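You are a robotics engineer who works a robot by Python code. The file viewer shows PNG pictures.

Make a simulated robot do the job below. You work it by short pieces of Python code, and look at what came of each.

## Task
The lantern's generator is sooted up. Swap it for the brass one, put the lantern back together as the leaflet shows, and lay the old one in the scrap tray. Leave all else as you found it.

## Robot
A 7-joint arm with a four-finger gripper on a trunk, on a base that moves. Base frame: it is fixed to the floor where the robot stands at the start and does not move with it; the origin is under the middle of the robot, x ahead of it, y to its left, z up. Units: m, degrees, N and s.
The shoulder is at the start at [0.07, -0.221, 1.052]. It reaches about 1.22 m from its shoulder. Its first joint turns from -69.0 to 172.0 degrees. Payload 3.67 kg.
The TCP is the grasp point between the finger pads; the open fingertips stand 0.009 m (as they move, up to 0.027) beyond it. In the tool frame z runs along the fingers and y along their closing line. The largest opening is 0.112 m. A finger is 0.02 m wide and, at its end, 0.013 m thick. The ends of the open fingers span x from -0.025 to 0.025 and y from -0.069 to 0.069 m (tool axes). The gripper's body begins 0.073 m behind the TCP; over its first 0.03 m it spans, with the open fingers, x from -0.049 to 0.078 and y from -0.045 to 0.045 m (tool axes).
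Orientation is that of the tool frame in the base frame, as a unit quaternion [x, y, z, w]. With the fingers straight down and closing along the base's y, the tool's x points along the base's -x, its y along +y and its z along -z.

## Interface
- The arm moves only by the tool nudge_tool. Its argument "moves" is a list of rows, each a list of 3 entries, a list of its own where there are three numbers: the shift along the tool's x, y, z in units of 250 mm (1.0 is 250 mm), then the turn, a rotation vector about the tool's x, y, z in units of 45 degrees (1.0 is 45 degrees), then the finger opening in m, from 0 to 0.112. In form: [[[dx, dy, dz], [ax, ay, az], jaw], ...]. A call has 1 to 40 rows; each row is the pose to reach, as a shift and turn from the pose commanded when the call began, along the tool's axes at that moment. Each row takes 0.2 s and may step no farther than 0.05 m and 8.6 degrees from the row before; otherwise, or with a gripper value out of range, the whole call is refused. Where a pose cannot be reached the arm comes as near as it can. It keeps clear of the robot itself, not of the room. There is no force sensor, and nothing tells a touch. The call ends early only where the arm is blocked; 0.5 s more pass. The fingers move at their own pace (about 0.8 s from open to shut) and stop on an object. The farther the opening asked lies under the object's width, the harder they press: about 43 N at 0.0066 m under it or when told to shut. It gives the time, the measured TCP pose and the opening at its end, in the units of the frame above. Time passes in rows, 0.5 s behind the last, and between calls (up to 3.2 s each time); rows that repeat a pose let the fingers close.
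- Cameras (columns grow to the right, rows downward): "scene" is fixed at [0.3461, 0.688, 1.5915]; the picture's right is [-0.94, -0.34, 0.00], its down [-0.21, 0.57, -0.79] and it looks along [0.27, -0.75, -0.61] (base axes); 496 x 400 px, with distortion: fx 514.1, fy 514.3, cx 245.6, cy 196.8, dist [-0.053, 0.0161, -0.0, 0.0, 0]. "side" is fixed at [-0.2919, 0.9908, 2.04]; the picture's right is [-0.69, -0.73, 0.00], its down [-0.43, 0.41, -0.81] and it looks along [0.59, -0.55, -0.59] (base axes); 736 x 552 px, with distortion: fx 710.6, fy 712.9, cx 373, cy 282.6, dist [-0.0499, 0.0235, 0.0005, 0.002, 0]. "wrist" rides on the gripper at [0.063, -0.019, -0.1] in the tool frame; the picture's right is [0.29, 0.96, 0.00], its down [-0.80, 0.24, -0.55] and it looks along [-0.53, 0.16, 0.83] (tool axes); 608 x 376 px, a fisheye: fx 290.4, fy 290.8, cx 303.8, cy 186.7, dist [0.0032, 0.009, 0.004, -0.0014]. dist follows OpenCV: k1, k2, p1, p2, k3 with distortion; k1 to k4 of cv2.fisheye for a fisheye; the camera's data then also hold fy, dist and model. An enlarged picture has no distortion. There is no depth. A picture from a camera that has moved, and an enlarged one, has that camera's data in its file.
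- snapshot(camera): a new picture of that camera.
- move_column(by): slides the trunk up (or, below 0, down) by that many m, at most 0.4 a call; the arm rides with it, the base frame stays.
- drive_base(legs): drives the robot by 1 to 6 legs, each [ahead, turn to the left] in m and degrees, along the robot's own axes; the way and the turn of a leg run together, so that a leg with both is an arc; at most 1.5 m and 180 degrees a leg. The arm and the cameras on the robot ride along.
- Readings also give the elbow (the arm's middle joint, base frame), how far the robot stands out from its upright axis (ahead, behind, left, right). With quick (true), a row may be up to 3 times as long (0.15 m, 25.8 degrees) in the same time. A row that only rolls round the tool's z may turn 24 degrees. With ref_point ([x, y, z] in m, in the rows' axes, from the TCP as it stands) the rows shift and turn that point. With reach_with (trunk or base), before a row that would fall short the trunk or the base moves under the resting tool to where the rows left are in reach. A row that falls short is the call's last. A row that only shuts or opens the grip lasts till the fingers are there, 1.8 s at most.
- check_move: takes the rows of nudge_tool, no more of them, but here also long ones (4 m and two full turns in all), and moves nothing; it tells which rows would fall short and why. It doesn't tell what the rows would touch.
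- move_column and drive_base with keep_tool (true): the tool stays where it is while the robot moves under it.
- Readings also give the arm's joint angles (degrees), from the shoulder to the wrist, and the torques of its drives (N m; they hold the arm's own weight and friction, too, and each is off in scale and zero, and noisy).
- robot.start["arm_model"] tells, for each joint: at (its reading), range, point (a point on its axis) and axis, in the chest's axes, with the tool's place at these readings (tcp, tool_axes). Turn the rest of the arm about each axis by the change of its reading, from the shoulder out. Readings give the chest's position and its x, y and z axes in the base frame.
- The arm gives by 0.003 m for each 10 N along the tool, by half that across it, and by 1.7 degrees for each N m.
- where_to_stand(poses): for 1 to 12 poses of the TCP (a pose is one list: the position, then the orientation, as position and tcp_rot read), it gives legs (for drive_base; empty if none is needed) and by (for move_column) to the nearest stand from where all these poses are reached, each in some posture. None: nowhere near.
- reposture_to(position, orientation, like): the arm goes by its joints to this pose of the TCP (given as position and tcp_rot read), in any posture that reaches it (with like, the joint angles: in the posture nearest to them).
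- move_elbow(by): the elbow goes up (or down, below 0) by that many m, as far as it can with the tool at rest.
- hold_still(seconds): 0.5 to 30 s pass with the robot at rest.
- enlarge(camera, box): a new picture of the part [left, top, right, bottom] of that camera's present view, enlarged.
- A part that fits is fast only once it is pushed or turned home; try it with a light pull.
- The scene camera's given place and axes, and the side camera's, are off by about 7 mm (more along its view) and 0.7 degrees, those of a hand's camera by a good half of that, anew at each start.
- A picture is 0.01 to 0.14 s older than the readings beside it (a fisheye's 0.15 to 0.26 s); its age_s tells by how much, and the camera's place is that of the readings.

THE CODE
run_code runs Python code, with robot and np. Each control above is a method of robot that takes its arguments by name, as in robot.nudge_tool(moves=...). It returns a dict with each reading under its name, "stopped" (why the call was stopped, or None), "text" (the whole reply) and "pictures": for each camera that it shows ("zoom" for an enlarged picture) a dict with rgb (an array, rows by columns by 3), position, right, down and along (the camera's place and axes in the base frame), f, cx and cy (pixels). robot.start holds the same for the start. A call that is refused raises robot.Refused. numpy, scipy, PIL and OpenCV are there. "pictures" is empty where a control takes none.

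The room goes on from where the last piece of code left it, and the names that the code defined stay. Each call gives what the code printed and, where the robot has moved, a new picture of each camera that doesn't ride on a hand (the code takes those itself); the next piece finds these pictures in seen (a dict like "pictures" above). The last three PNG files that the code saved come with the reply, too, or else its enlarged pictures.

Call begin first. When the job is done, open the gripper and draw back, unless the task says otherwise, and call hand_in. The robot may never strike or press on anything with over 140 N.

Request:
begin()

```text
The code runs in /workdir/runs/start0.
clock: 0.0
position: [0.3158, 0.3061, 1.196]
tcp_rot: [0.001, 1.0, 0.0, 0.001]
opening: 0.1121
joint angles: [125.5, -5.1, 107.5, 101.9, 127.4, 94.1, -66.0]
joint torques: [33.05, 15.83, 18.6, -8.2, 0.53, -0.23, -0.12]
elbow: [0.4827, -0.1406, 1.3602]
trunk travel left (down, up): [-0.5, 0.34]
robot x, y, heading: [-0.0027, 0.003, 0.1]
stands out: [0.579, 0.28, 0.385, 0.3]
chest position: [-0.0002, -0.0005, 1.0521]
chest axes: [[1.0, 0.0, -0.0001], [0.0, 1.0, 0.0], [0.0001, 0.0, 1.0]]
at 0 s; pictures: scene, side
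```

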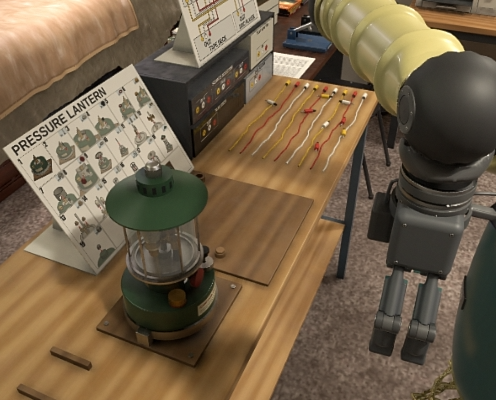

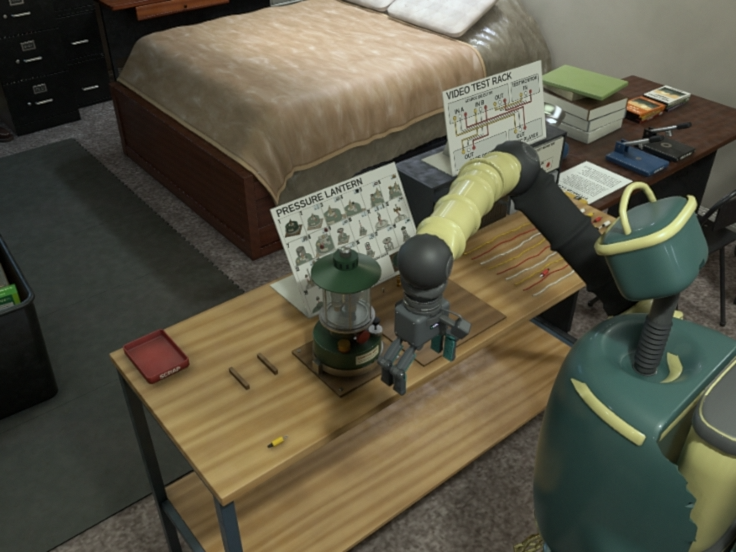

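```python
from PIL import Image
import json
print({k:(v if k not in('pictures','text') else None) for k,v in robot.start.items()})
def save(p,name):
    Image.fromarray(np.asarray(p['rgb']).astype('uint8')).save(name)
r=robot.enlarge(camera='scene',box=[0,60,200,280]); save(r['pictures']['zoom'],'a.png')
print(r['pictures']['zoom']['rgb'].shape)
r=robot.enlarge(camera='side',box=[265,155,425,315]); save(r['pictures']['zoom'],'b.png')
r=robot.snapshot(camera='wrist'); save(r['pictures']['wrist'],'c.png')
print({k:v for k,v in r['pictures']['wrist'].items() if k!='rgb'})
```

```text
{'stopped': None, 'text': None, 'clock': 0.0, 'position': [0.3158, 0.3061, 1.196], 'tcp_rot': [0.001, 1.0, 0.0, 0.001], 'opening': 0.1121, 'joint angles': [125.5, -5.1, 107.5, 101.9, 127.4, 94.1, -66.0], 'joint torques': [33.05, 15.83, 18.6, -8.2, 0.53, -0.23, -0.12], 'elbow': [0.4827, -0.1406, 1.3602], 'trunk travel left (down, up)': [-0.5, 0.34], 'robot x, y, heading': [-0.0027, 0.003, 0.1], 'stands out': [0.579, 0.28, 0.385, 0.3], 'chest position': [-0.0002, -0.0005, 1.0521], 'chest axes': [[1.0, 0.0, -0.0001], [0.0, 1.0, 0.0], [0.0001, 0.0, 1.0]], 'pictures': None, 'arm_model': {'at': [125.53, -5.07, 107.49, 101.85, 127.42, 94.14, -66.0], 'range': [[-66.0, 170.0], [-23.0, 147.0], [-147.0, 147.0], [2.0, 144.0], [-164.0, 164.0], [-115.0, 115.0], [-172.0, 172.0]], 'point': [[0.0698, -0.1361, 0.0001], [0.0698, -0.2214, 0.0001], [0.1963, -0.2076, 0.0904], [0.4824, -0.1408, 0.3083], [0.4475, 0.0096, 0.3416], [0.3154, 0.3071, 0.3653], [0.3155, 0.3072, 0.3103]], 'axis': [[0.0, -1.0, 0.0], [0.5812, 0.0, -0.8137], [0.8106, 0.0884, 0.579], [-0.5328, -0.2994, 0.7915], [-0.4046, 0.9116, 0.0725], [-0.9141, -0.4056, -0.001], [0.0008, 0.0006, -1.0]], 'slides': [False, False, False, False, False, False, False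], 'tcp': [0.3156, 0.3073, 0.1438], 'tool_axes': [[-1.0, 0.0012, -0.0008], [0.0012, 1.0, 0.0006], [0.0008, 0.0006, -1.0]]}}
(394, 496, 3)
{'position': array([0.2544, 0.2878, 1.2948]), 'right': array([-2.874e-01,  9.579e-01,  5.000e-04]), 'down': array([0.797 , 0.2388, 0.5548]), 'along': array([ 0.5312,  0.1599, -0.832 ]), 'f': 290.4, 'cx': 303.8, 'cy': 186.7, 'fy': 290.8, 'dist': array([ 0.0032,  0.009 ,  0.004 , -0.0014]), 'model': 'fisheye', 'age_s': 0.249}
at 0 s; pictures: a.png, b.png, c.png
```

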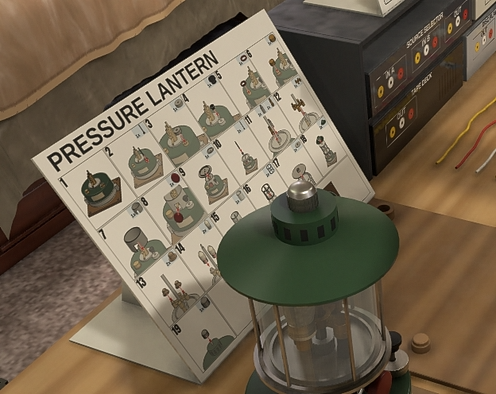

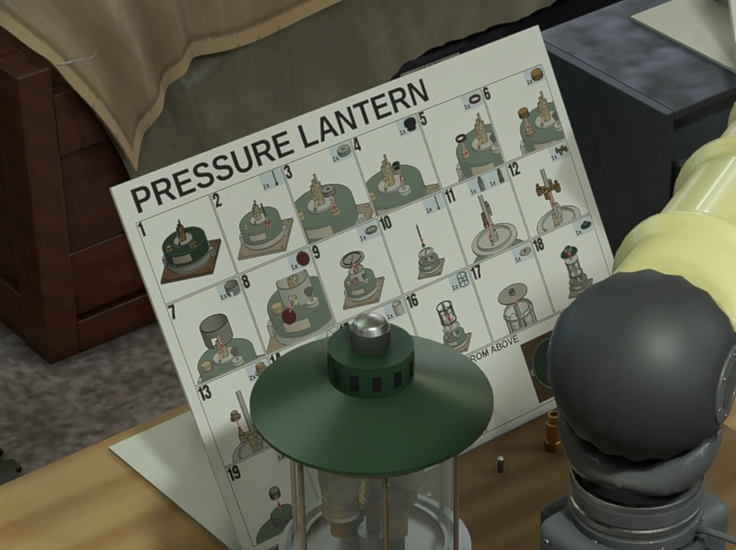

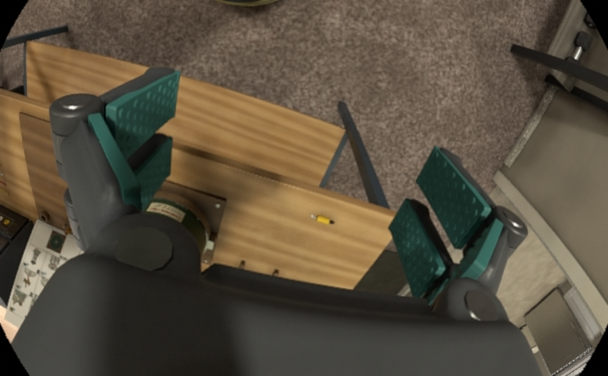

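```python
def zoom(cam,box,name):
    r=robot.enlarge(camera=cam,box=box); p=r['pictures']['zoom']; save(p,name); return p
p=zoom('side',[290,185,350,245],'a.png'); print(p['rgb'].shape)
zoom('side',[340,165,410,235],'b.png')
zoom('side',[280,230,480,400],'c.png');
```

```text
(550, 736, 3)
at 0 s; pictures: a.png, b.png, c.png
```

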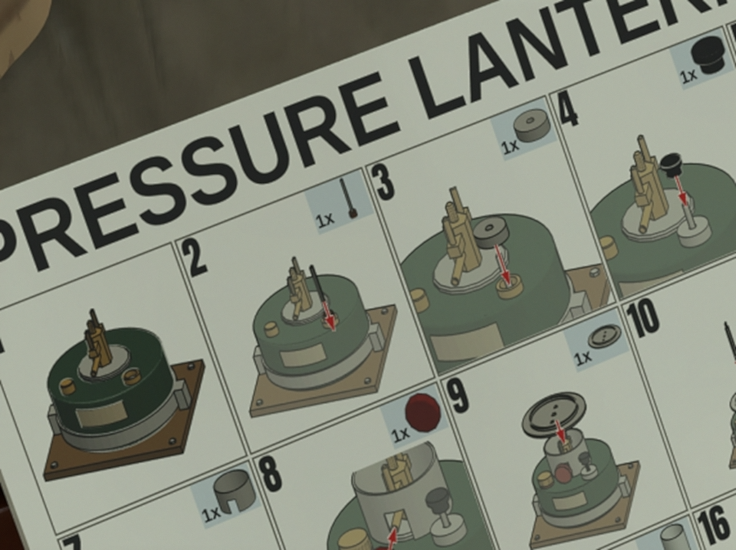

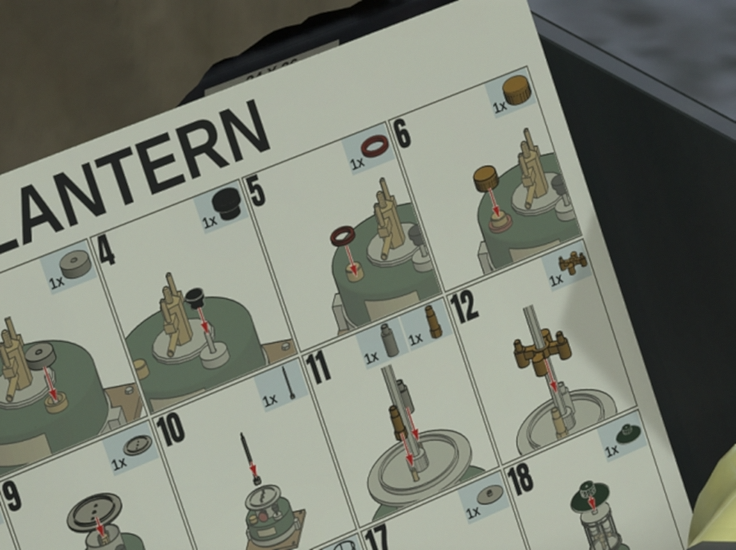

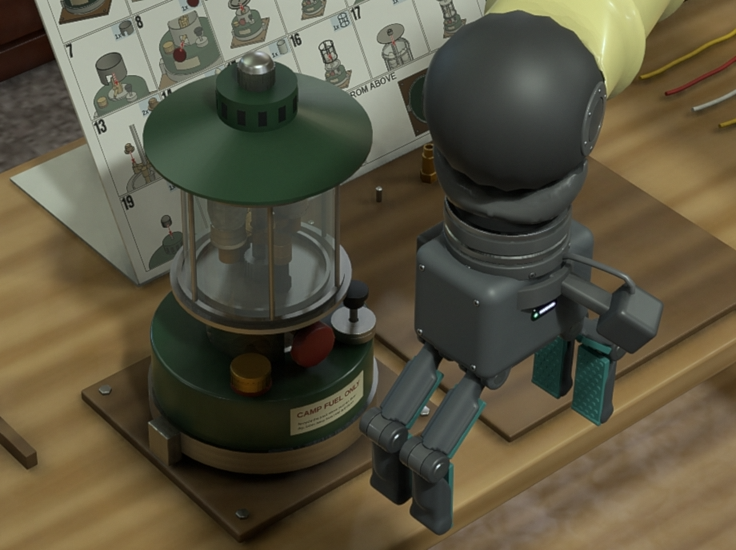

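```python
import cv2
from scipy.spatial.transform import Rotation as Rot
from scipy.optimize import least_squares
print({k:{kk:vv for kk,vv in v.items() if kk!='rgb'} for k,v in robot.start['pictures'].items()})
def camR(p): return np.array([p['right'],p['down'],p['along']],float)
def ray(p,u,v):
    f=p['f']; fy=p.get('fy',f) or f
    K=np.array([[f,0,p['cx']],[0,fy,p['cy']],[0,0,1.]])
    pt=np.array([[[u,v]]],float)
    d=p.get('dist',None)
    if p.get('model')=='fisheye': xy=cv2.fisheye.undistortPoints(pt,K,np.array(d,float))[0,0]
    elif d is not None and len(d): xy=cv2.undistortPoints(pt,K,np.array(d,float))[0,0]
    else: xy=np.array([(u-p['cx'])/f,(v-p['cy'])/fy])
    w=camR(p).T@np.array([xy[0],xy[1],1.]); return np.array(p['position'],float),w/np.linalg.norm(w)
def proj(p,X):
    X=np.atleast_2d(np.array(X,float)); c=(X-np.array(p['position']))@camR(p).T
    f=p['f']; fy=p.get('fy',f) or f
    K=np.array([[f,0,p['cx']],[0,fy,p['cy']],[0,0,1.]]); d=p.get('dist',None)
    if p.get('model')=='fisheye': o=cv2.fisheye.projectPoints(c[None],np.zeros(3),np.zeros(3),K,np.array(d,float))[0][0]
    else: o=cv2.projectPoints(c,np.zeros(3),np.zeros(3),K,np.array(d,float) if d is not None and len(d) else np.zeros(5))[0][:,0]
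    return o if len(o)>1 else o[0]
def onz(p,u,v,z):
    o,w=ray(p,u,v); return o+w*(z-o[2])/w[2]
def tri(*obs):
    A=np.zeros((3,3));b=np.zeros(3);rs=[ray(*o) for o in obs]
    for o,w in rs:
        M=np.eye(3)-np.outer(w,w);A+=M;b+=M@o
    X=np.linalg.solve(A,b)
    return X,[round(float(np.linalg.norm(np.cross(X-o,w))),4) for o,w in rs]
np.set_printoptions(precision=4,suppress=True,linewidth=150)
p=zoom('scene',[30,130,130,230],'a.png'); print({k:v for k,v in p.items() if k!='rgb'})
zoom('scene',[45,190,145,280],'b.png')
zoom('side',[290,235,350,295],'c.png');
```

```text
{'scene': {'position': array([0.3461, 0.688 , 1.5915]), 'right': array([-0.9411, -0.3381,  0.    ]), 'down': array([-0.2058,  0.5728, -0.7934]), 'along': array([ 0.2683, -0.7467, -0.6086]), 'f': 514.1, 'cx': 245.6, 'cy': 196.8, 'fy': 514.3, 'dist': array([-0.053 ,  0.0161, -0.    ,  0.    ,  0.    ]), 'model': 'radial', 'age_s': 0.079}, 'wrist': {'position': array([0.2544, 0.2878, 1.2948]), 'right': array([-2.874e-01,  9.579e-01,  5.000e-04]), 'down': array([0.797 , 0.2388, 0.5548]), 'along': array([ 0.5312,  0.1599, -0.832 ]), 'f': 290.4, 'cx': 303.8, 'cy': 186.7, 'fy': 290.8, 'dist': array([ 0.0032,  0.009 ,  0.004 , -0.0014]), 'model': 'fisheye', 'age_s': 0.249}, 'side': {'position': array([-0.2919,  0.9908,  2.04  ]), 'right': array([-0.686 , -0.7276,  0.    ]), 'down': array([-0.43  ,  0.4054, -0.8067]), 'along': array([ 0.587 , -0.5534, -0.591 ]), 'f': 710.6, 'cx': 373.0, 'cy': 282.6, 'fy': 712.9, 'dist': array([-0.0499,  0.0235,  0.0005,  0.002 ,  0.    ]), 'model': 'radial', 'age_s': 0.058}}
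{'position': array([0.3461, 0.688 , 1.5915]), 'right': array([-0.9411, -0.3381,  0.    ]), 'down': array([-0.2058,  0.5728, -0.7934]), 'along': array([ 0.2683, -0.7467, -0.6086]), 'f': 2008.8, 'cx': 899.9, 'cy': 263.4, 'age_s': 0.079}
at 0 s; pictures: a.png, b.png, c.png
```

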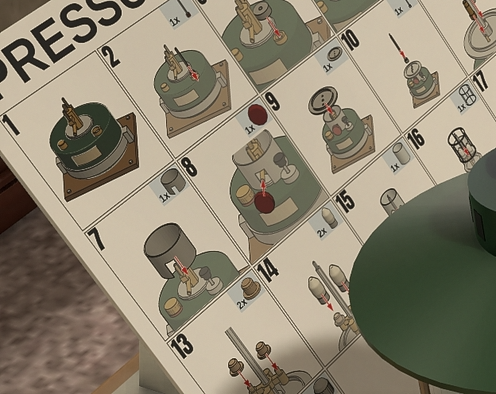

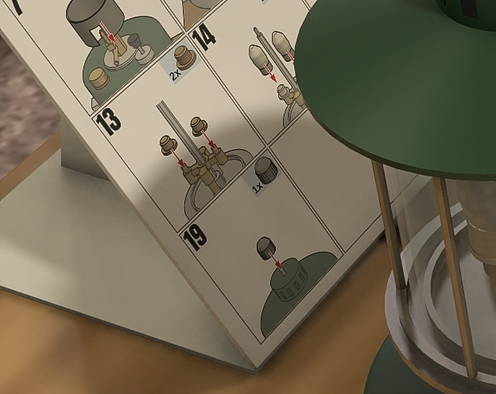

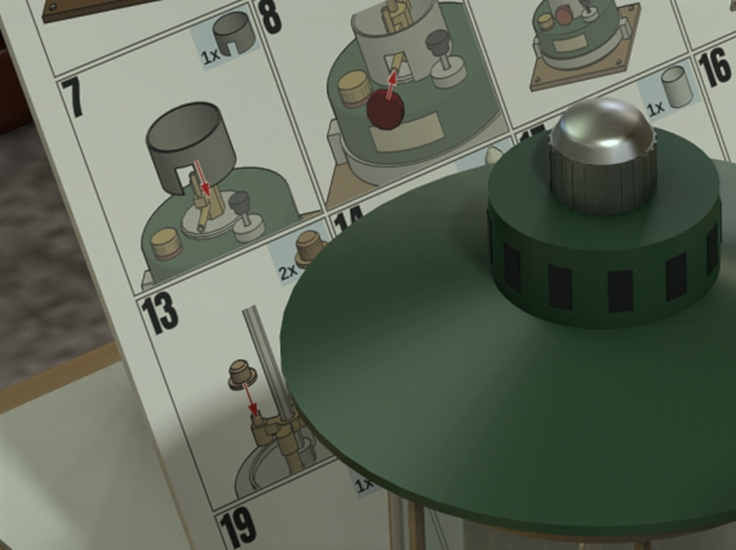

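```python
S0=robot.start['pictures']
sc,sd=S0['scene'],S0['side']
print('nut',tri((sc,152.5,164),(sd,349,250)))
print('board corner front-left',tri((sc,194,364),(sd,340,396)))
print('board corner back-left',tri((sc,96,327),(sd,292,352)))
print('mat corner',tri((sc,268,285),(sd,424,365)))
print('mat corner2',tri((sc,313,199),(sd,505,316)))
print('leaflet TL',tri((sc,2,149),(sd,270,210)))
print('leaflet TR',tri((sc,133,64),(sd,394,162)))
print('leaflet BL',tri((sc,97,274),(sd,308,317)))
zoom('side',[100,310,320,475],'a.png')
zoom('scene',[160,150,320,290],'b.png')
zoom('side',[360,255,420,305],'c.png');
```

```text
nut (array([0.6927, 0.1354, 1.1691]), [0.004, 0.004])
board corner front-left (array([0.5832, 0.2675, 0.8962]), [0.0001, 0.0001])
board corner back-left (array([0.7595, 0.2653, 0.9101]), [0.0012, 0.0012])
mat corner (array([0.5294, 0.0531, 0.8847]), [0.0044, 0.0044])
mat corner2 (array([ 0.5164, -0.2405,  0.8771]), [0.0051, 0.0051])
leaflet TL (array([1.01  , 0.1173, 1.1227]), [0.009, 0.009])
leaflet TR (array([ 0.9925, -0.3067,  1.1139]), [0.0113, 0.0113])
leaflet BL (array([0.8087, 0.1763, 0.9349]), [0.0041, 0.0041])
at 0 s; pictures: a.png, b.png, c.png
```

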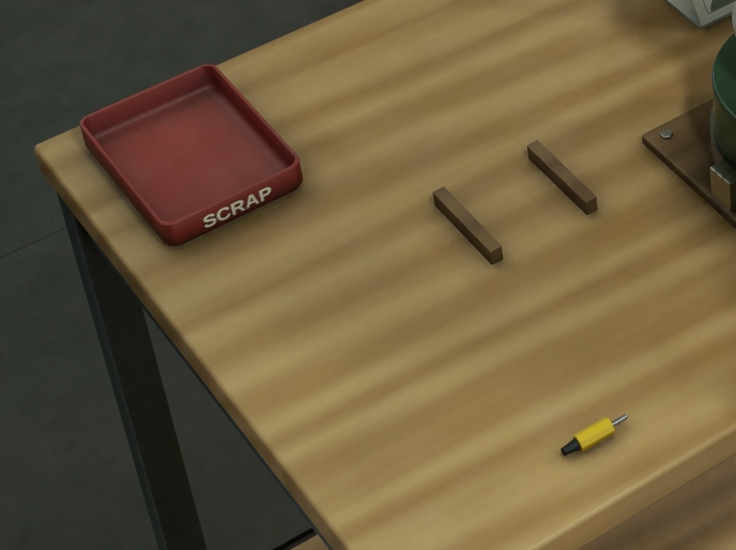

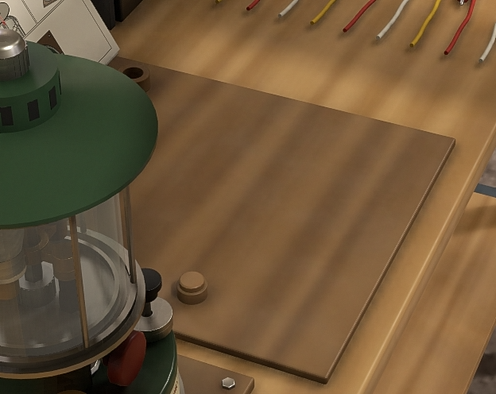

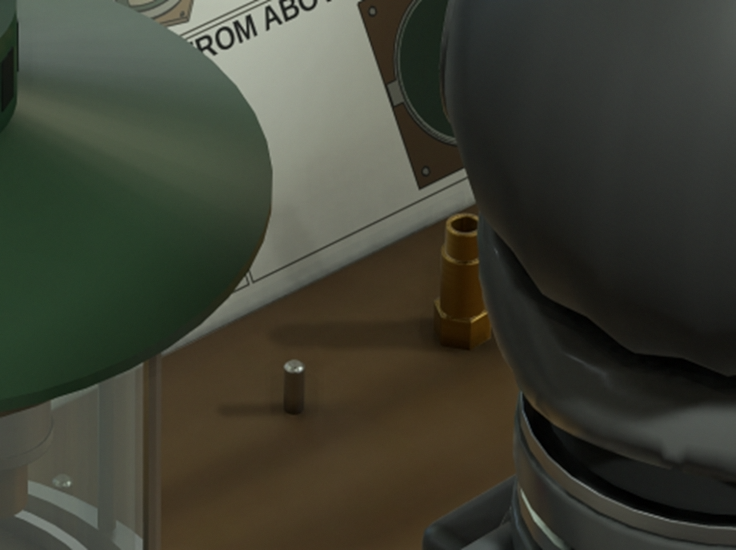

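```python
R0=np.diag([-1.,1.,-1.])
def Rz(a): return Rot.from_euler('z',a,degrees=True).as_matrix()
def Ry(a): return Rot.from_euler('y',a,degrees=True).as_matrix()
def Rx(a): return Rot.from_euler('x',a,degrees=True).as_matrix()
def Rd(yaw=0,pitch=0): return Rz(yaw)@Ry(-pitch)@R0   # pitch>0: fingers lean away from camera side (ahead)
class St: pass
st=St()
def upd(r):
    st.r=r; st.p=np.array(r['position'],float); st.R=Rot.from_quat(r['tcp_rot']).as_matrix(); st.open=r['opening']; st.q=np.array(r['joint angles']); st.tq=np.array(r['joint torques'])
def sync():
    st.cp=st.p.copy(); st.cR=st.R.copy()
upd(robot.start); sync(); st.jaw=0.112
def row(p,R,jaw):
    d=st.cR.T@(np.array(p)-st.cp); rv=Rot.from_matrix(st.cR.T@R).as_rotvec(degrees=True)
    return [[float(x) for x in d/0.25],[float(x) for x in rv/45],float(jaw)]
def interp(p0,R0_,p1,R1,step,ang):
    rv=Rot.from_matrix(R0_.T@R1).as_rotvec()
    n=max(1,int(np.ceil(np.linalg.norm(p1-p0)/step-1e-9)),int(np.ceil(np.degrees(np.linalg.norm(rv))/ang-1e-9)))
    return [(p0+(p1-p0)*i/n,R0_@Rot.from_rotvec(rv*i/n).as_matrix()) for i in range(1,n+1)]
def status(tag=''):
    e=Rot.from_matrix(st.R@st.cR.T).as_rotvec(degrees=True)
    print(tag,'p',st.p,'err mm',np.round((st.p-st.cp)*1000,1),'rot err',np.round(e,2),'open',st.open,'q',st.q,'tq',st.tq,'t',st.r.get('clock'))
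def runposes(ps,verbose=True):
    ok=True
    while ps:
        ch=ps[:40]; ps=ps[40:]
        r=robot.nudge_tool(moves=[row(*c) for c in ch]); upd(r)
        st.cp=np.array(ch[-1][0],float); st.cR=ch[-1][1].copy(); st.jaw=ch[-1][2]
        if r['stopped']:
            print('STOPPED',r['stopped']); print(r['text']); status('before sync'); sync(); ok=False; break
    if verbose: status()
    return ok
def go(p=None,R=None,jaw=None,step=0.03,ang=7,hold=0,verbose=True):
    p=st.cp.copy() if p is None else np.array(p,float); R=st.cR if R is None else R; jaw=st.jaw if jaw is None else jaw
    ps=[(a,b,jaw) for a,b in interp(st.cp,st.cR,p,R,step,ang)]
    ps+= [ps[-1]]*hold
    return runposes(ps,verbose)
def rel(d,**k): return go(st.cp+np.array(d,float),**k)
def grip(j,hold=2,verbose=True): return go(jaw=j,hold=hold,verbose=verbose)
def chk(*wps):
    r=robot.check_move(moves=[row(p,R,st.jaw) for p,R in wps]); print(r['text'])
def snap(cam,name=None):
    p=robot.snapshot(camera=cam)['pictures'][cam]
    if name: save(p,name)
    return p
print(Rd(0,30)[:,2])
chk(([0.35,0.25,1.35],Rd(0)),([0.55,-0.1,1.3],Rd(0,30)))
r=robot.move_column(by=0.15); print(r['text']); upd(r); sync()
```

```text
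[ 0.5    0.    -0.866]
every row is in reach
clock: 2.4
position: [0.3164, 0.3077, 1.345]
tcp_rot: [0.001, 1.0, 0.0, 0.001]
opening: 0.1121
joint angles: [125.6, -5.1, 107.5, 101.7, 127.5, 94.2, -66.1]
joint torques: [33.47, 16.33, 18.79, -8.37, 0.69, -0.24, -0.14]
elbow: [0.4815, -0.1409, 1.5111]
trunk travel left (down, up): [-0.65, 0.19]
robot x, y, heading: [-0.0027, 0.003, 0.1]
stands out: [0.579, 0.28, 0.386, 0.3]
chest position: [-0.0006, 0.001, 1.2011]
chest axes: [[1.0, 0.0, -0.0003], [0.0, 1.0, 0.0002], [0.0003, -0.0002, 1.0]]
at 2 s; pictures: scene, side
```

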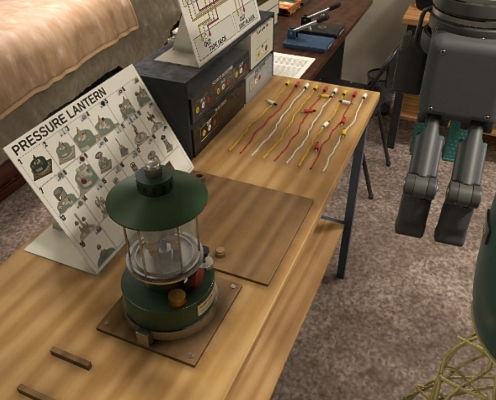

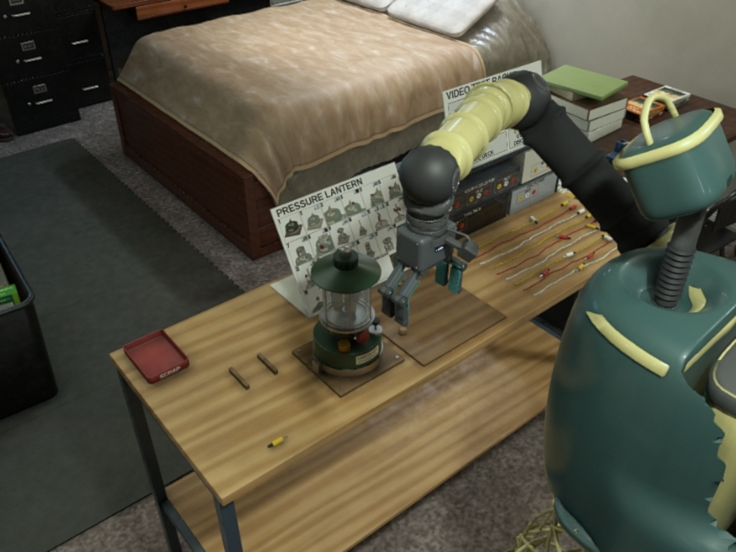

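```python
go([0.5,-0.12,1.33],Rd(0,20),step=0.045)
go([0.62,-0.12,1.16],Rd(0,30),step=0.04,hold=2)
w1=snap('wrist','a.png')
zoom('side',[330,200,450,320],'b.png');
```

```text
p [ 0.5002 -0.1215  1.3284] err mm [ 0.2 -1.5 -1.6] rot err [ 0.36  0.08 -0.05] open 0.1121 q [124.1  48.3 100.5 128.9 111.   99.7 -96.4] tq [32.76 -4.92 16.12 -8.28  0.05 -0.2  -0.24] t 5.1
 p [ 0.6189 -0.1217  1.1599] err mm [-1.1 -1.7 -0.1] rot err [-0.03  0.09  0.11] open 0.1121 q [110.5  49.3  88.3 132.1  79.5  87.7 -97. ] tq [36.69 -1.06 19.   -3.49 -0.18 -0.41 -0.16] t 7.1
at 7 s; pictures: scene, side, a.png, b.png
```

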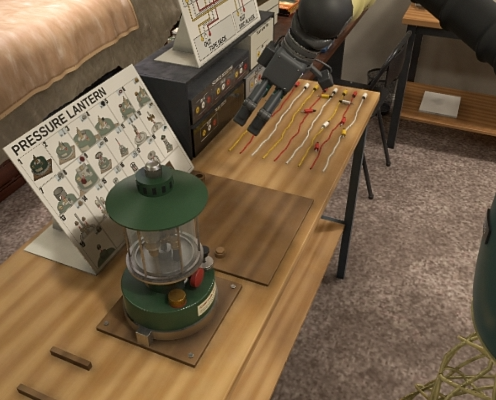

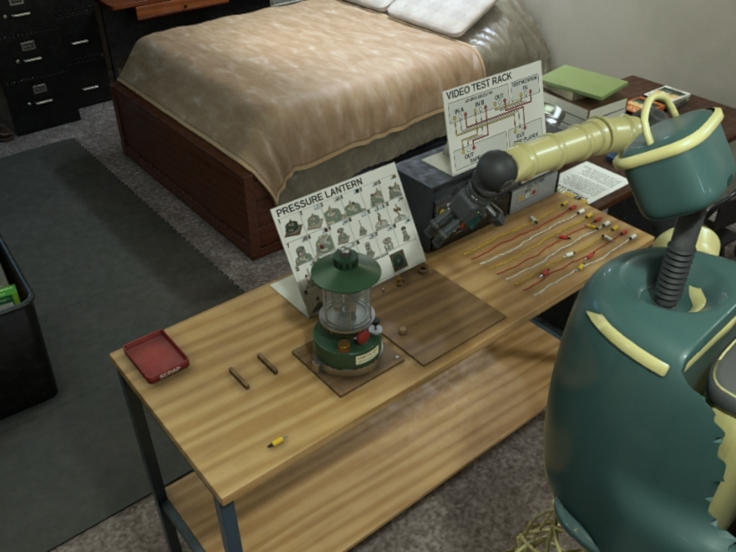

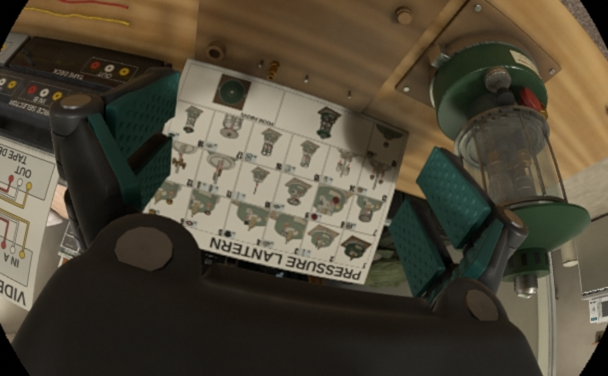

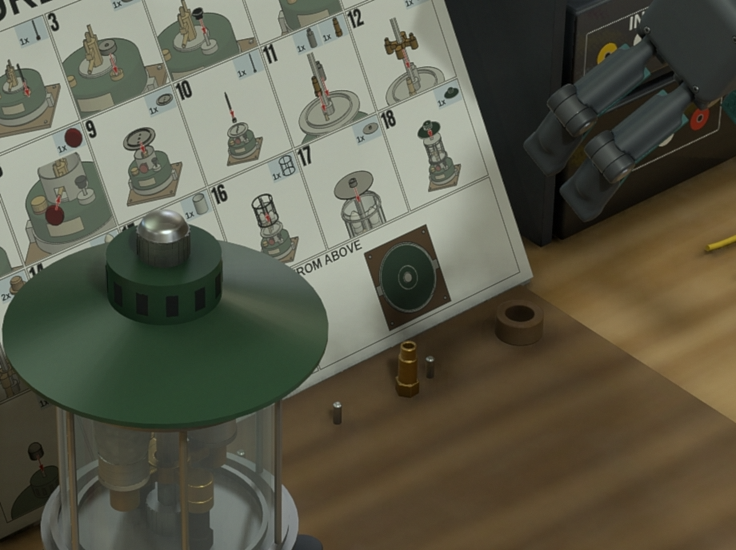

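```python
def wz(box,name,flip=True):
    p=robot.enlarge(camera='wrist',box=box)['pictures']['zoom']
    im=np.asarray(p['rgb']); 
    Image.fromarray(im[::-1,::-1] if flip else im).save(name); return p
p=wz([160,100,290,200],'a.png'); print({k:v for k,v in p.items() if k!='rgb'},p['rgb'].shape)
wz([270,95,410,200],'b.png')
wz([190,30,380,120],'c.png');
```

```text
{'position': array([ 0.5155, -0.1407,  1.2151]), 'right': array([-0.2511,  0.9571, -0.1449]), 'down': array([0.4144, 0.2415, 0.8774]), 'along': array([ 0.8748,  0.1602, -0.4573]), 'f': 1193.8, 'cx': 664.9, 'cy': 474.2, 'age_s': 0.228} (608, 608, 3)
at 7 s; pictures: a.png, b.png, c.png
```

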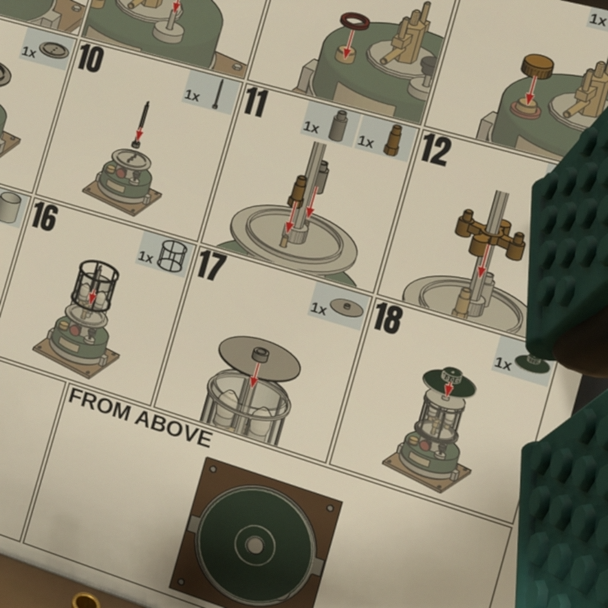

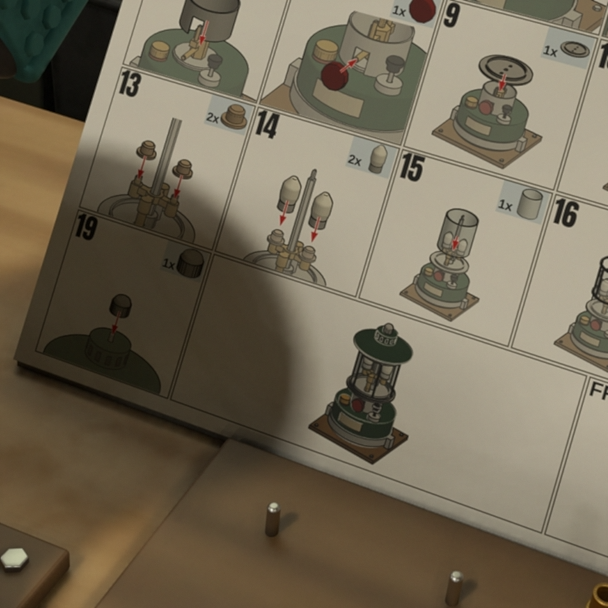

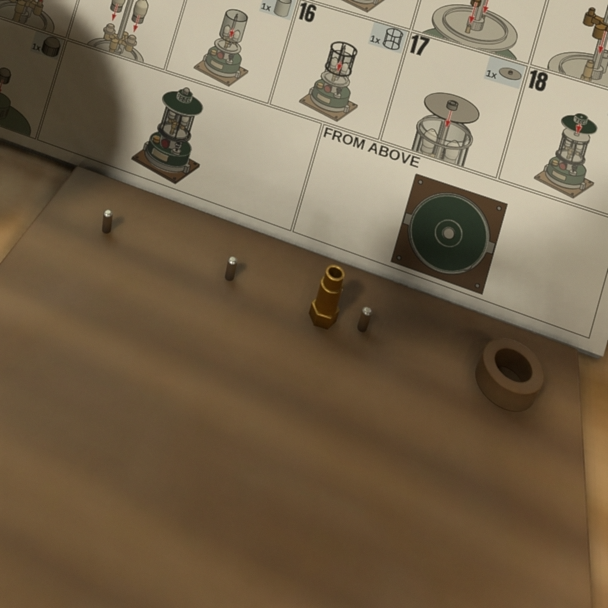

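```python
wz([200,145,245,190],'a.png')
wz([162,138,207,183],'b.png')
wz([325,135,400,190],'c.png');
```

```text
at 7 s; pictures: a.png, b.png, c.png
```

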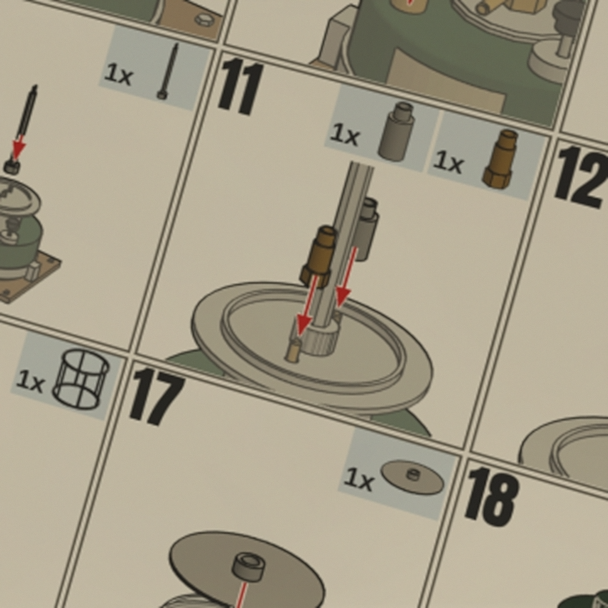

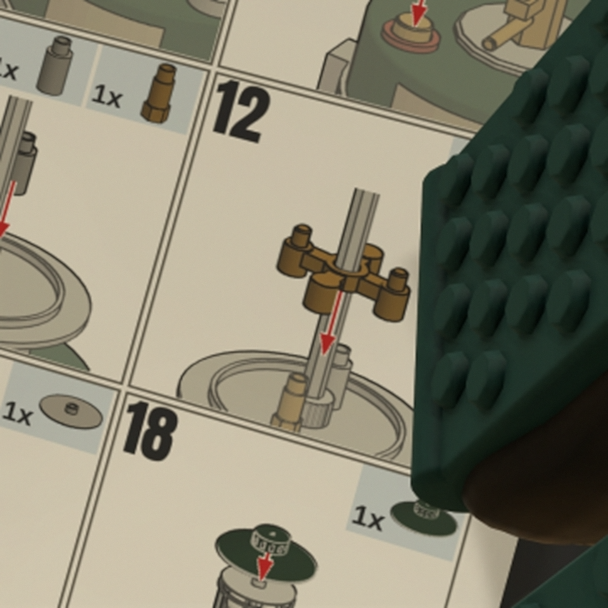

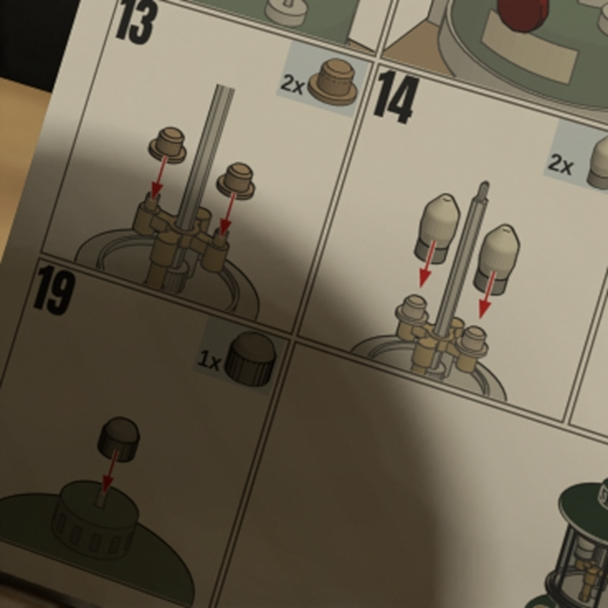

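```python
zs=zoom('scene',[95,150,235,300],'a.png')
zd=zoom('side',[300,240,400,350],'b.png')
wz([440,70,600,310],'c.png');
```

```text
at 7 s; pictures: a.png, b.png, c.png
```

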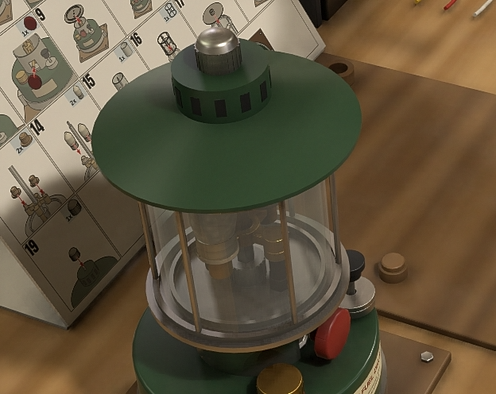

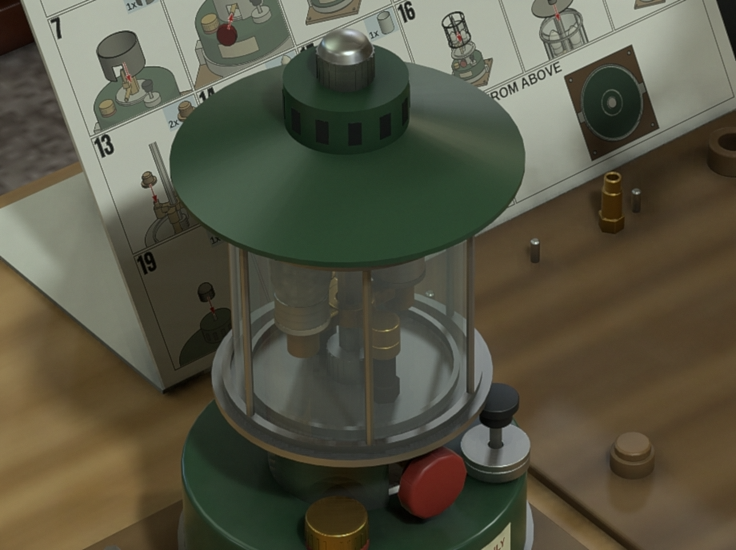

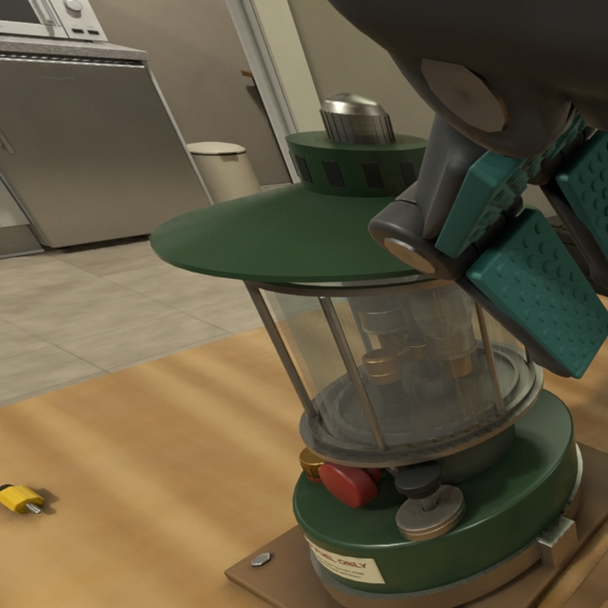

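```python
import time, pickle
CAL=[]
def calshot():
    robot.hold_still(seconds=0.5)
    r=robot.hold_still(seconds=0.5); upd(r)
    w=snap('wrist')
    z=robot.enlarge(camera='wrist',box=[175,10,435,255])['pictures']['zoom']
    CAL.append(dict(p=st.p.copy(),R=st.R.copy(),cp=st.cp.copy(),cR=st.cR.copy(),w=w,z=z,q=st.q.copy()))
t0=time.time()
calshot()
go([0.66,-0.1,1.25],Rd(0,20),step=0.04); calshot()
go([0.72,-0.05,1.25],Rd(-45,15),step=0.04); calshot()
go([0.78,-0.08,1.25],Rd(-90,10),step=0.04); calshot()
print(time.time()-t0)
def sheet(ims,name,cols=3,size=None):
    ims=[np.asarray(i) for i in ims]
    if size: ims=[cv2.resize(i,size,interpolation=cv2.INTER_AREA) for i in ims]
    h=max(i.shape[0] for i in ims); w=max(i.shape[1] for i in ims)
    rows=(len(ims)+cols-1)//cols; S=np.zeros((rows*h,cols*w,3),'uint8')
    for k,i in enumerate(ims): S[(k//cols)*h:(k//cols)*h+i.shape[0],(k%cols)*w:(k%cols)*w+i.shape[1]]=i
    Image.fromarray(S).save(name)
sheet([c['z']['rgb'] for c in CAL],'a.png',2)
for c in CAL: print(c['p'],c['z']['position'],c['z']['f'],c['z']['cx'],c['z']['cy'],c['R'].T@(c['z']['position']-c['p']))
```

```text
 p [ 0.6603 -0.0998  1.251 ] err mm [0.3 0.2 1. ] rot err [0.43 0.42 0.19] open 0.1121 q [ 113.8   43.2   93.2  116.8   95.5   93.7 -106.1] tq [40.99 -1.56 20.15 -5.08  0.11 -0.45 -0.14] t 9.2
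 p [ 0.7203 -0.0512  1.2495] err mm [ 0.3 -1.2 -0.5] rot err [-0.15  0.26  0.01] open 0.1121 q [118.   29.7  83.6 100.5 101.7  99.7 -66.5] tq [47.35  2.1  20.9  -5.02  0.17 -0.13 -0.22] t 12.0
 p [ 0.778  -0.0811  1.2493] err mm [-2.  -1.1 -0.7] rot err [0.26 0.01 0.08] open 0.1121 q [120.5  26.9  75.2  86.6 111.5  99.8 -34. ] tq [49.85 -0.27 19.81 -5.56  0.43 -0.12 -0.07] t 14.8
30.820685148239136
[ 0.6186 -0.1218  1.1601] [ 0.5152 -0.1407  1.2153] 549.4 300.5 439.9 [ 0.0621 -0.0187 -0.0994]
[ 0.6601 -0.0997  1.2505] [ 0.5663 -0.1193  1.3231] 549.4 300.5 439.9 [ 0.0634 -0.0192 -0.1003]
[ 0.7201 -0.0513  1.2499] [ 0.6456 -0.0028  1.33  ] 549.4 300.5 439.9 [ 0.0634 -0.0183 -0.0998]
[ 0.7808 -0.0811  1.2498] [ 0.7607 -0.0024  1.3363] 549.4 300.5 439.9 [ 0.0631 -0.0204 -0.0984]
at 16 s; pictures: scene, side, a.png
```

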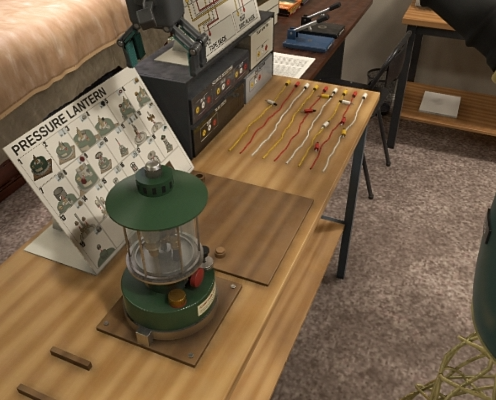

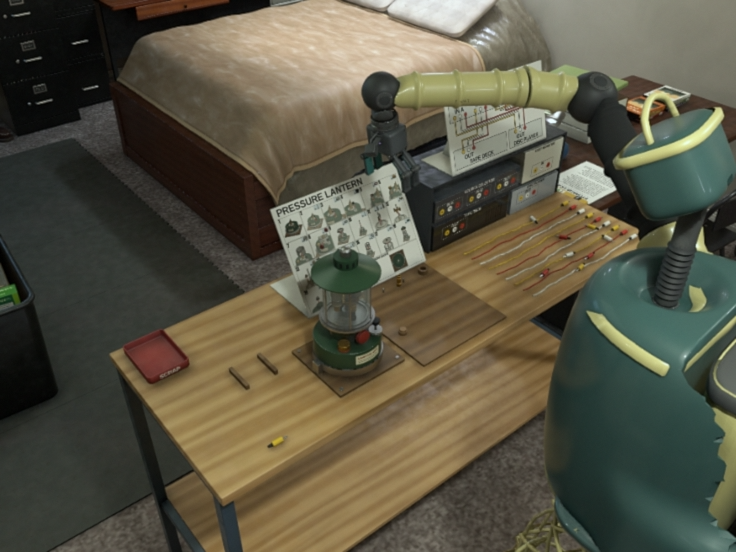

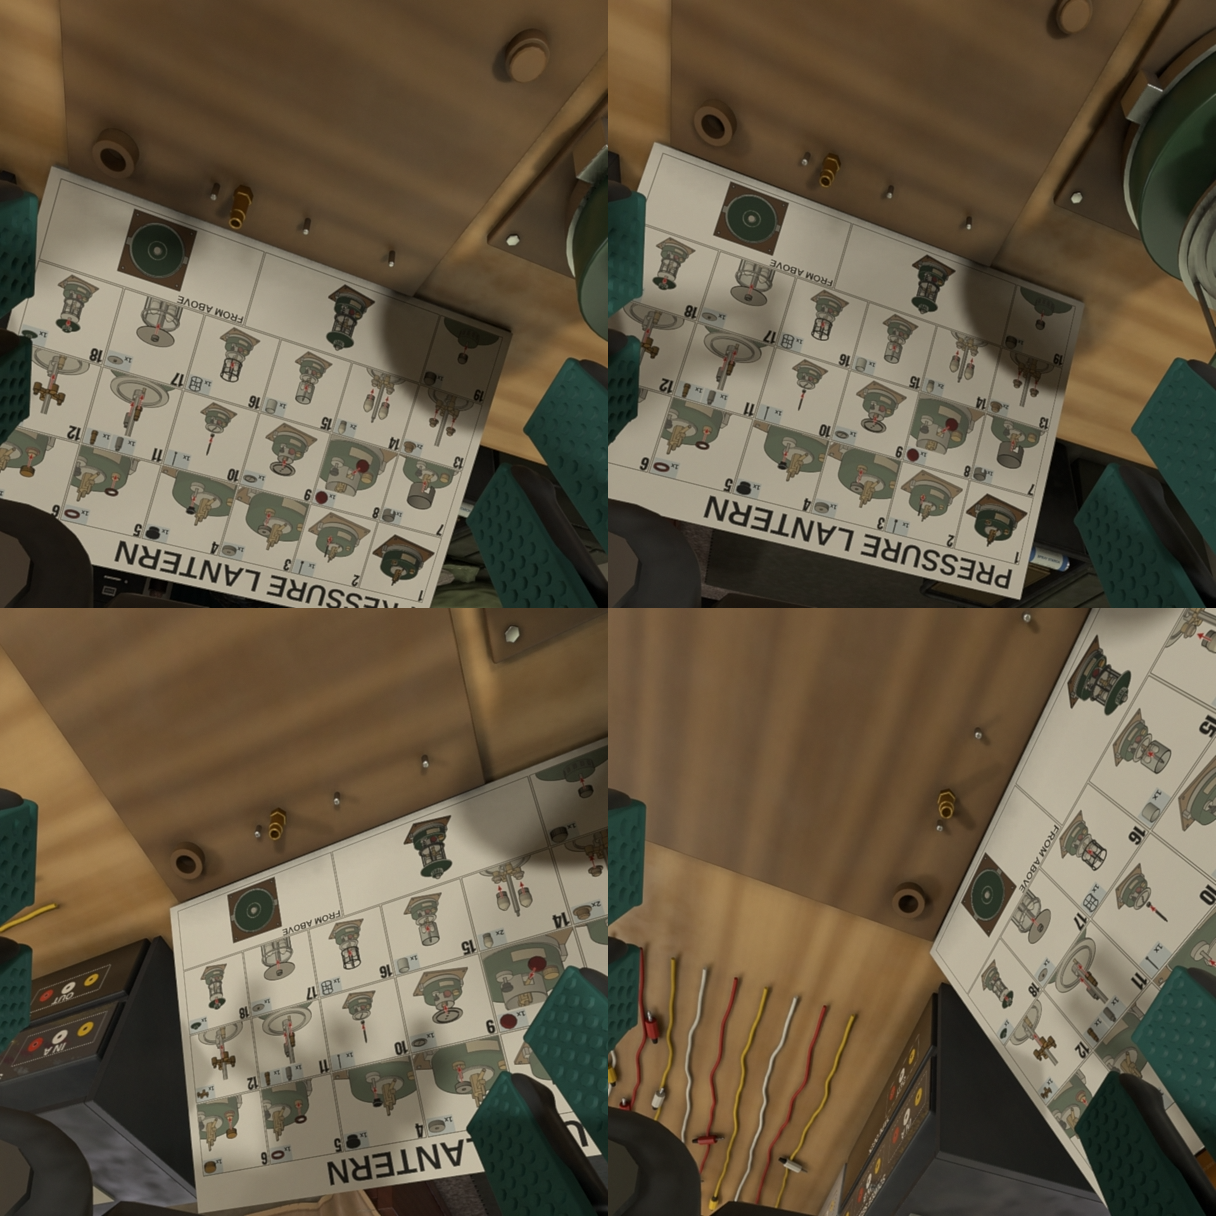

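```python
go([0.80,-0.03,1.27],Rd(-90,0),step=0.04); calshot()
go([0.80,0.0,1.27],Rd(-135,5),step=0.04); calshot()
go([0.78,0.0,1.27],Rd(-45,0),step=0.04); calshot()
go([0.76,0.0,1.27],Rd(0,0),step=0.04); calshot()
go([0.76,-0.02,1.27],Rd(40,5),step=0.04); calshot()
go([0.70,0.10,1.27],Rd(0,10),step=0.04); calshot()
sheet([c['z']['rgb'] for c in CAL[4:]],'a.png',3,(456,456))
for c in CAL: 
    z=c['z']; print(c['R'].T@(z['position']-c['p']), Rot.from_matrix(c['R'].T@camR(z).T).as_rotvec(degrees=True), c['w']['position']-z['position'])
```

```text
p [ 0.7996 -0.0314  1.27  ] err mm [-0.4 -1.4  0. ] rot err [ 0.08 -0.08 -0.  ] open 0.1121 q [118.7  24.4  79.   81.1 115.4  95.4 -34.6] tq [50.31  2.45 20.13 -5.3   0.55 -0.24 -0.09] t 16.6
 p [0.8    0.0008 1.2685] err mm [ 0.   0.8 -1.5] rot err [-0.26  0.23 -0.03] open 0.1121 q [122.2  18.3  72.1  76.2 121.7  96.5   8.5] tq [50.93  5.12 18.96 -6.61  0.64 -0.09 -0.25] t 19.4
 p [ 0.7801 -0.0008  1.2672] err mm [ 0.1 -0.8 -2.8] rot err [0.19 0.17 0.08] open 0.1121 q [115.6  23.5  84.9  83.  112.9  97.8 -74.9] tq [51.85  2.13 19.84 -4.6   0.69 -0.19 -0.18] t 23.5
 p [ 0.7589 -0.0006  1.2688] err mm [-1.1 -0.6 -1.2] rot err [-0.    0.    0.11] open 0.1121 q [ 112.7   24.7   90.2   86.4  110.1  100.8 -116.5] tq [50.44  2.85 21.1  -4.08  0.61 -0.22 -0.09] t 26.2
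 p [ 0.7596 -0.0205  1.2703] err mm [-0.4 -0.5  0.3] rot err [-0.13  0.07 -0.09] open 0.1121 q [ 110.2   28.4   94.2   90.2  106.1   99.  -155.7] tq [50.23  2.44 20.94 -2.92  0.62 -0.23 -0.11] t 28.8
 p [0.6994 0.1012 1.2702] err mm [-0.6  1.2  0.2] rot err [0.09 0.13 0.24] open 0.1121 q [ 115.2   18.8   90.8   94.8  104.9   94.4 -103.5] tq [47.45  5.09 20.5  -5.05  0.24 -0.34 -0.15] t 32.2
[ 0.0621 -0.0187 -0.0994] [-28.8437 -21.5088  71.0221] [0. 0. 0.]
[ 0.0634 -0.0192 -0.1003] [-28.9949 -21.3282  71.0073] [0. 0. 0.]
[ 0.0634 -0.0183 -0.0998] [-28.7871 -21.4596  70.9758] [0. 0. 0.]
[ 0.0631 -0.0204 -0.0984] [-29.1001 -21.4624  71.0741] [0. 0. 0.]
[ 0.0632 -0.0188 -0.0987] [-28.9067 -21.4674  70.8136] [0. 0. 0.]
[ 0.0626 -0.018  -0.1001] [-28.9004 -21.4763  70.902 ] [0. 0. 0.]
[ 0.0635 -0.019  -0.1015] [-28.8878 -21.6237  71.0753] [0. 0. 0.]
[ 0.0618 -0.0198 -0.1011] [-28.9488 -21.4392  70.9938] [0. 0. 0.]
[ 0.0622 -0.0191 -0.0989] [-28.9009 -21.625   71.0173] [0. 0. 0.]
[ 0.0637 -0.0185 -0.1001] [-28.8469 -21.6608  70.9708] [0. 0. 0.]
at 33 s; pictures: scene, side, a.png
```

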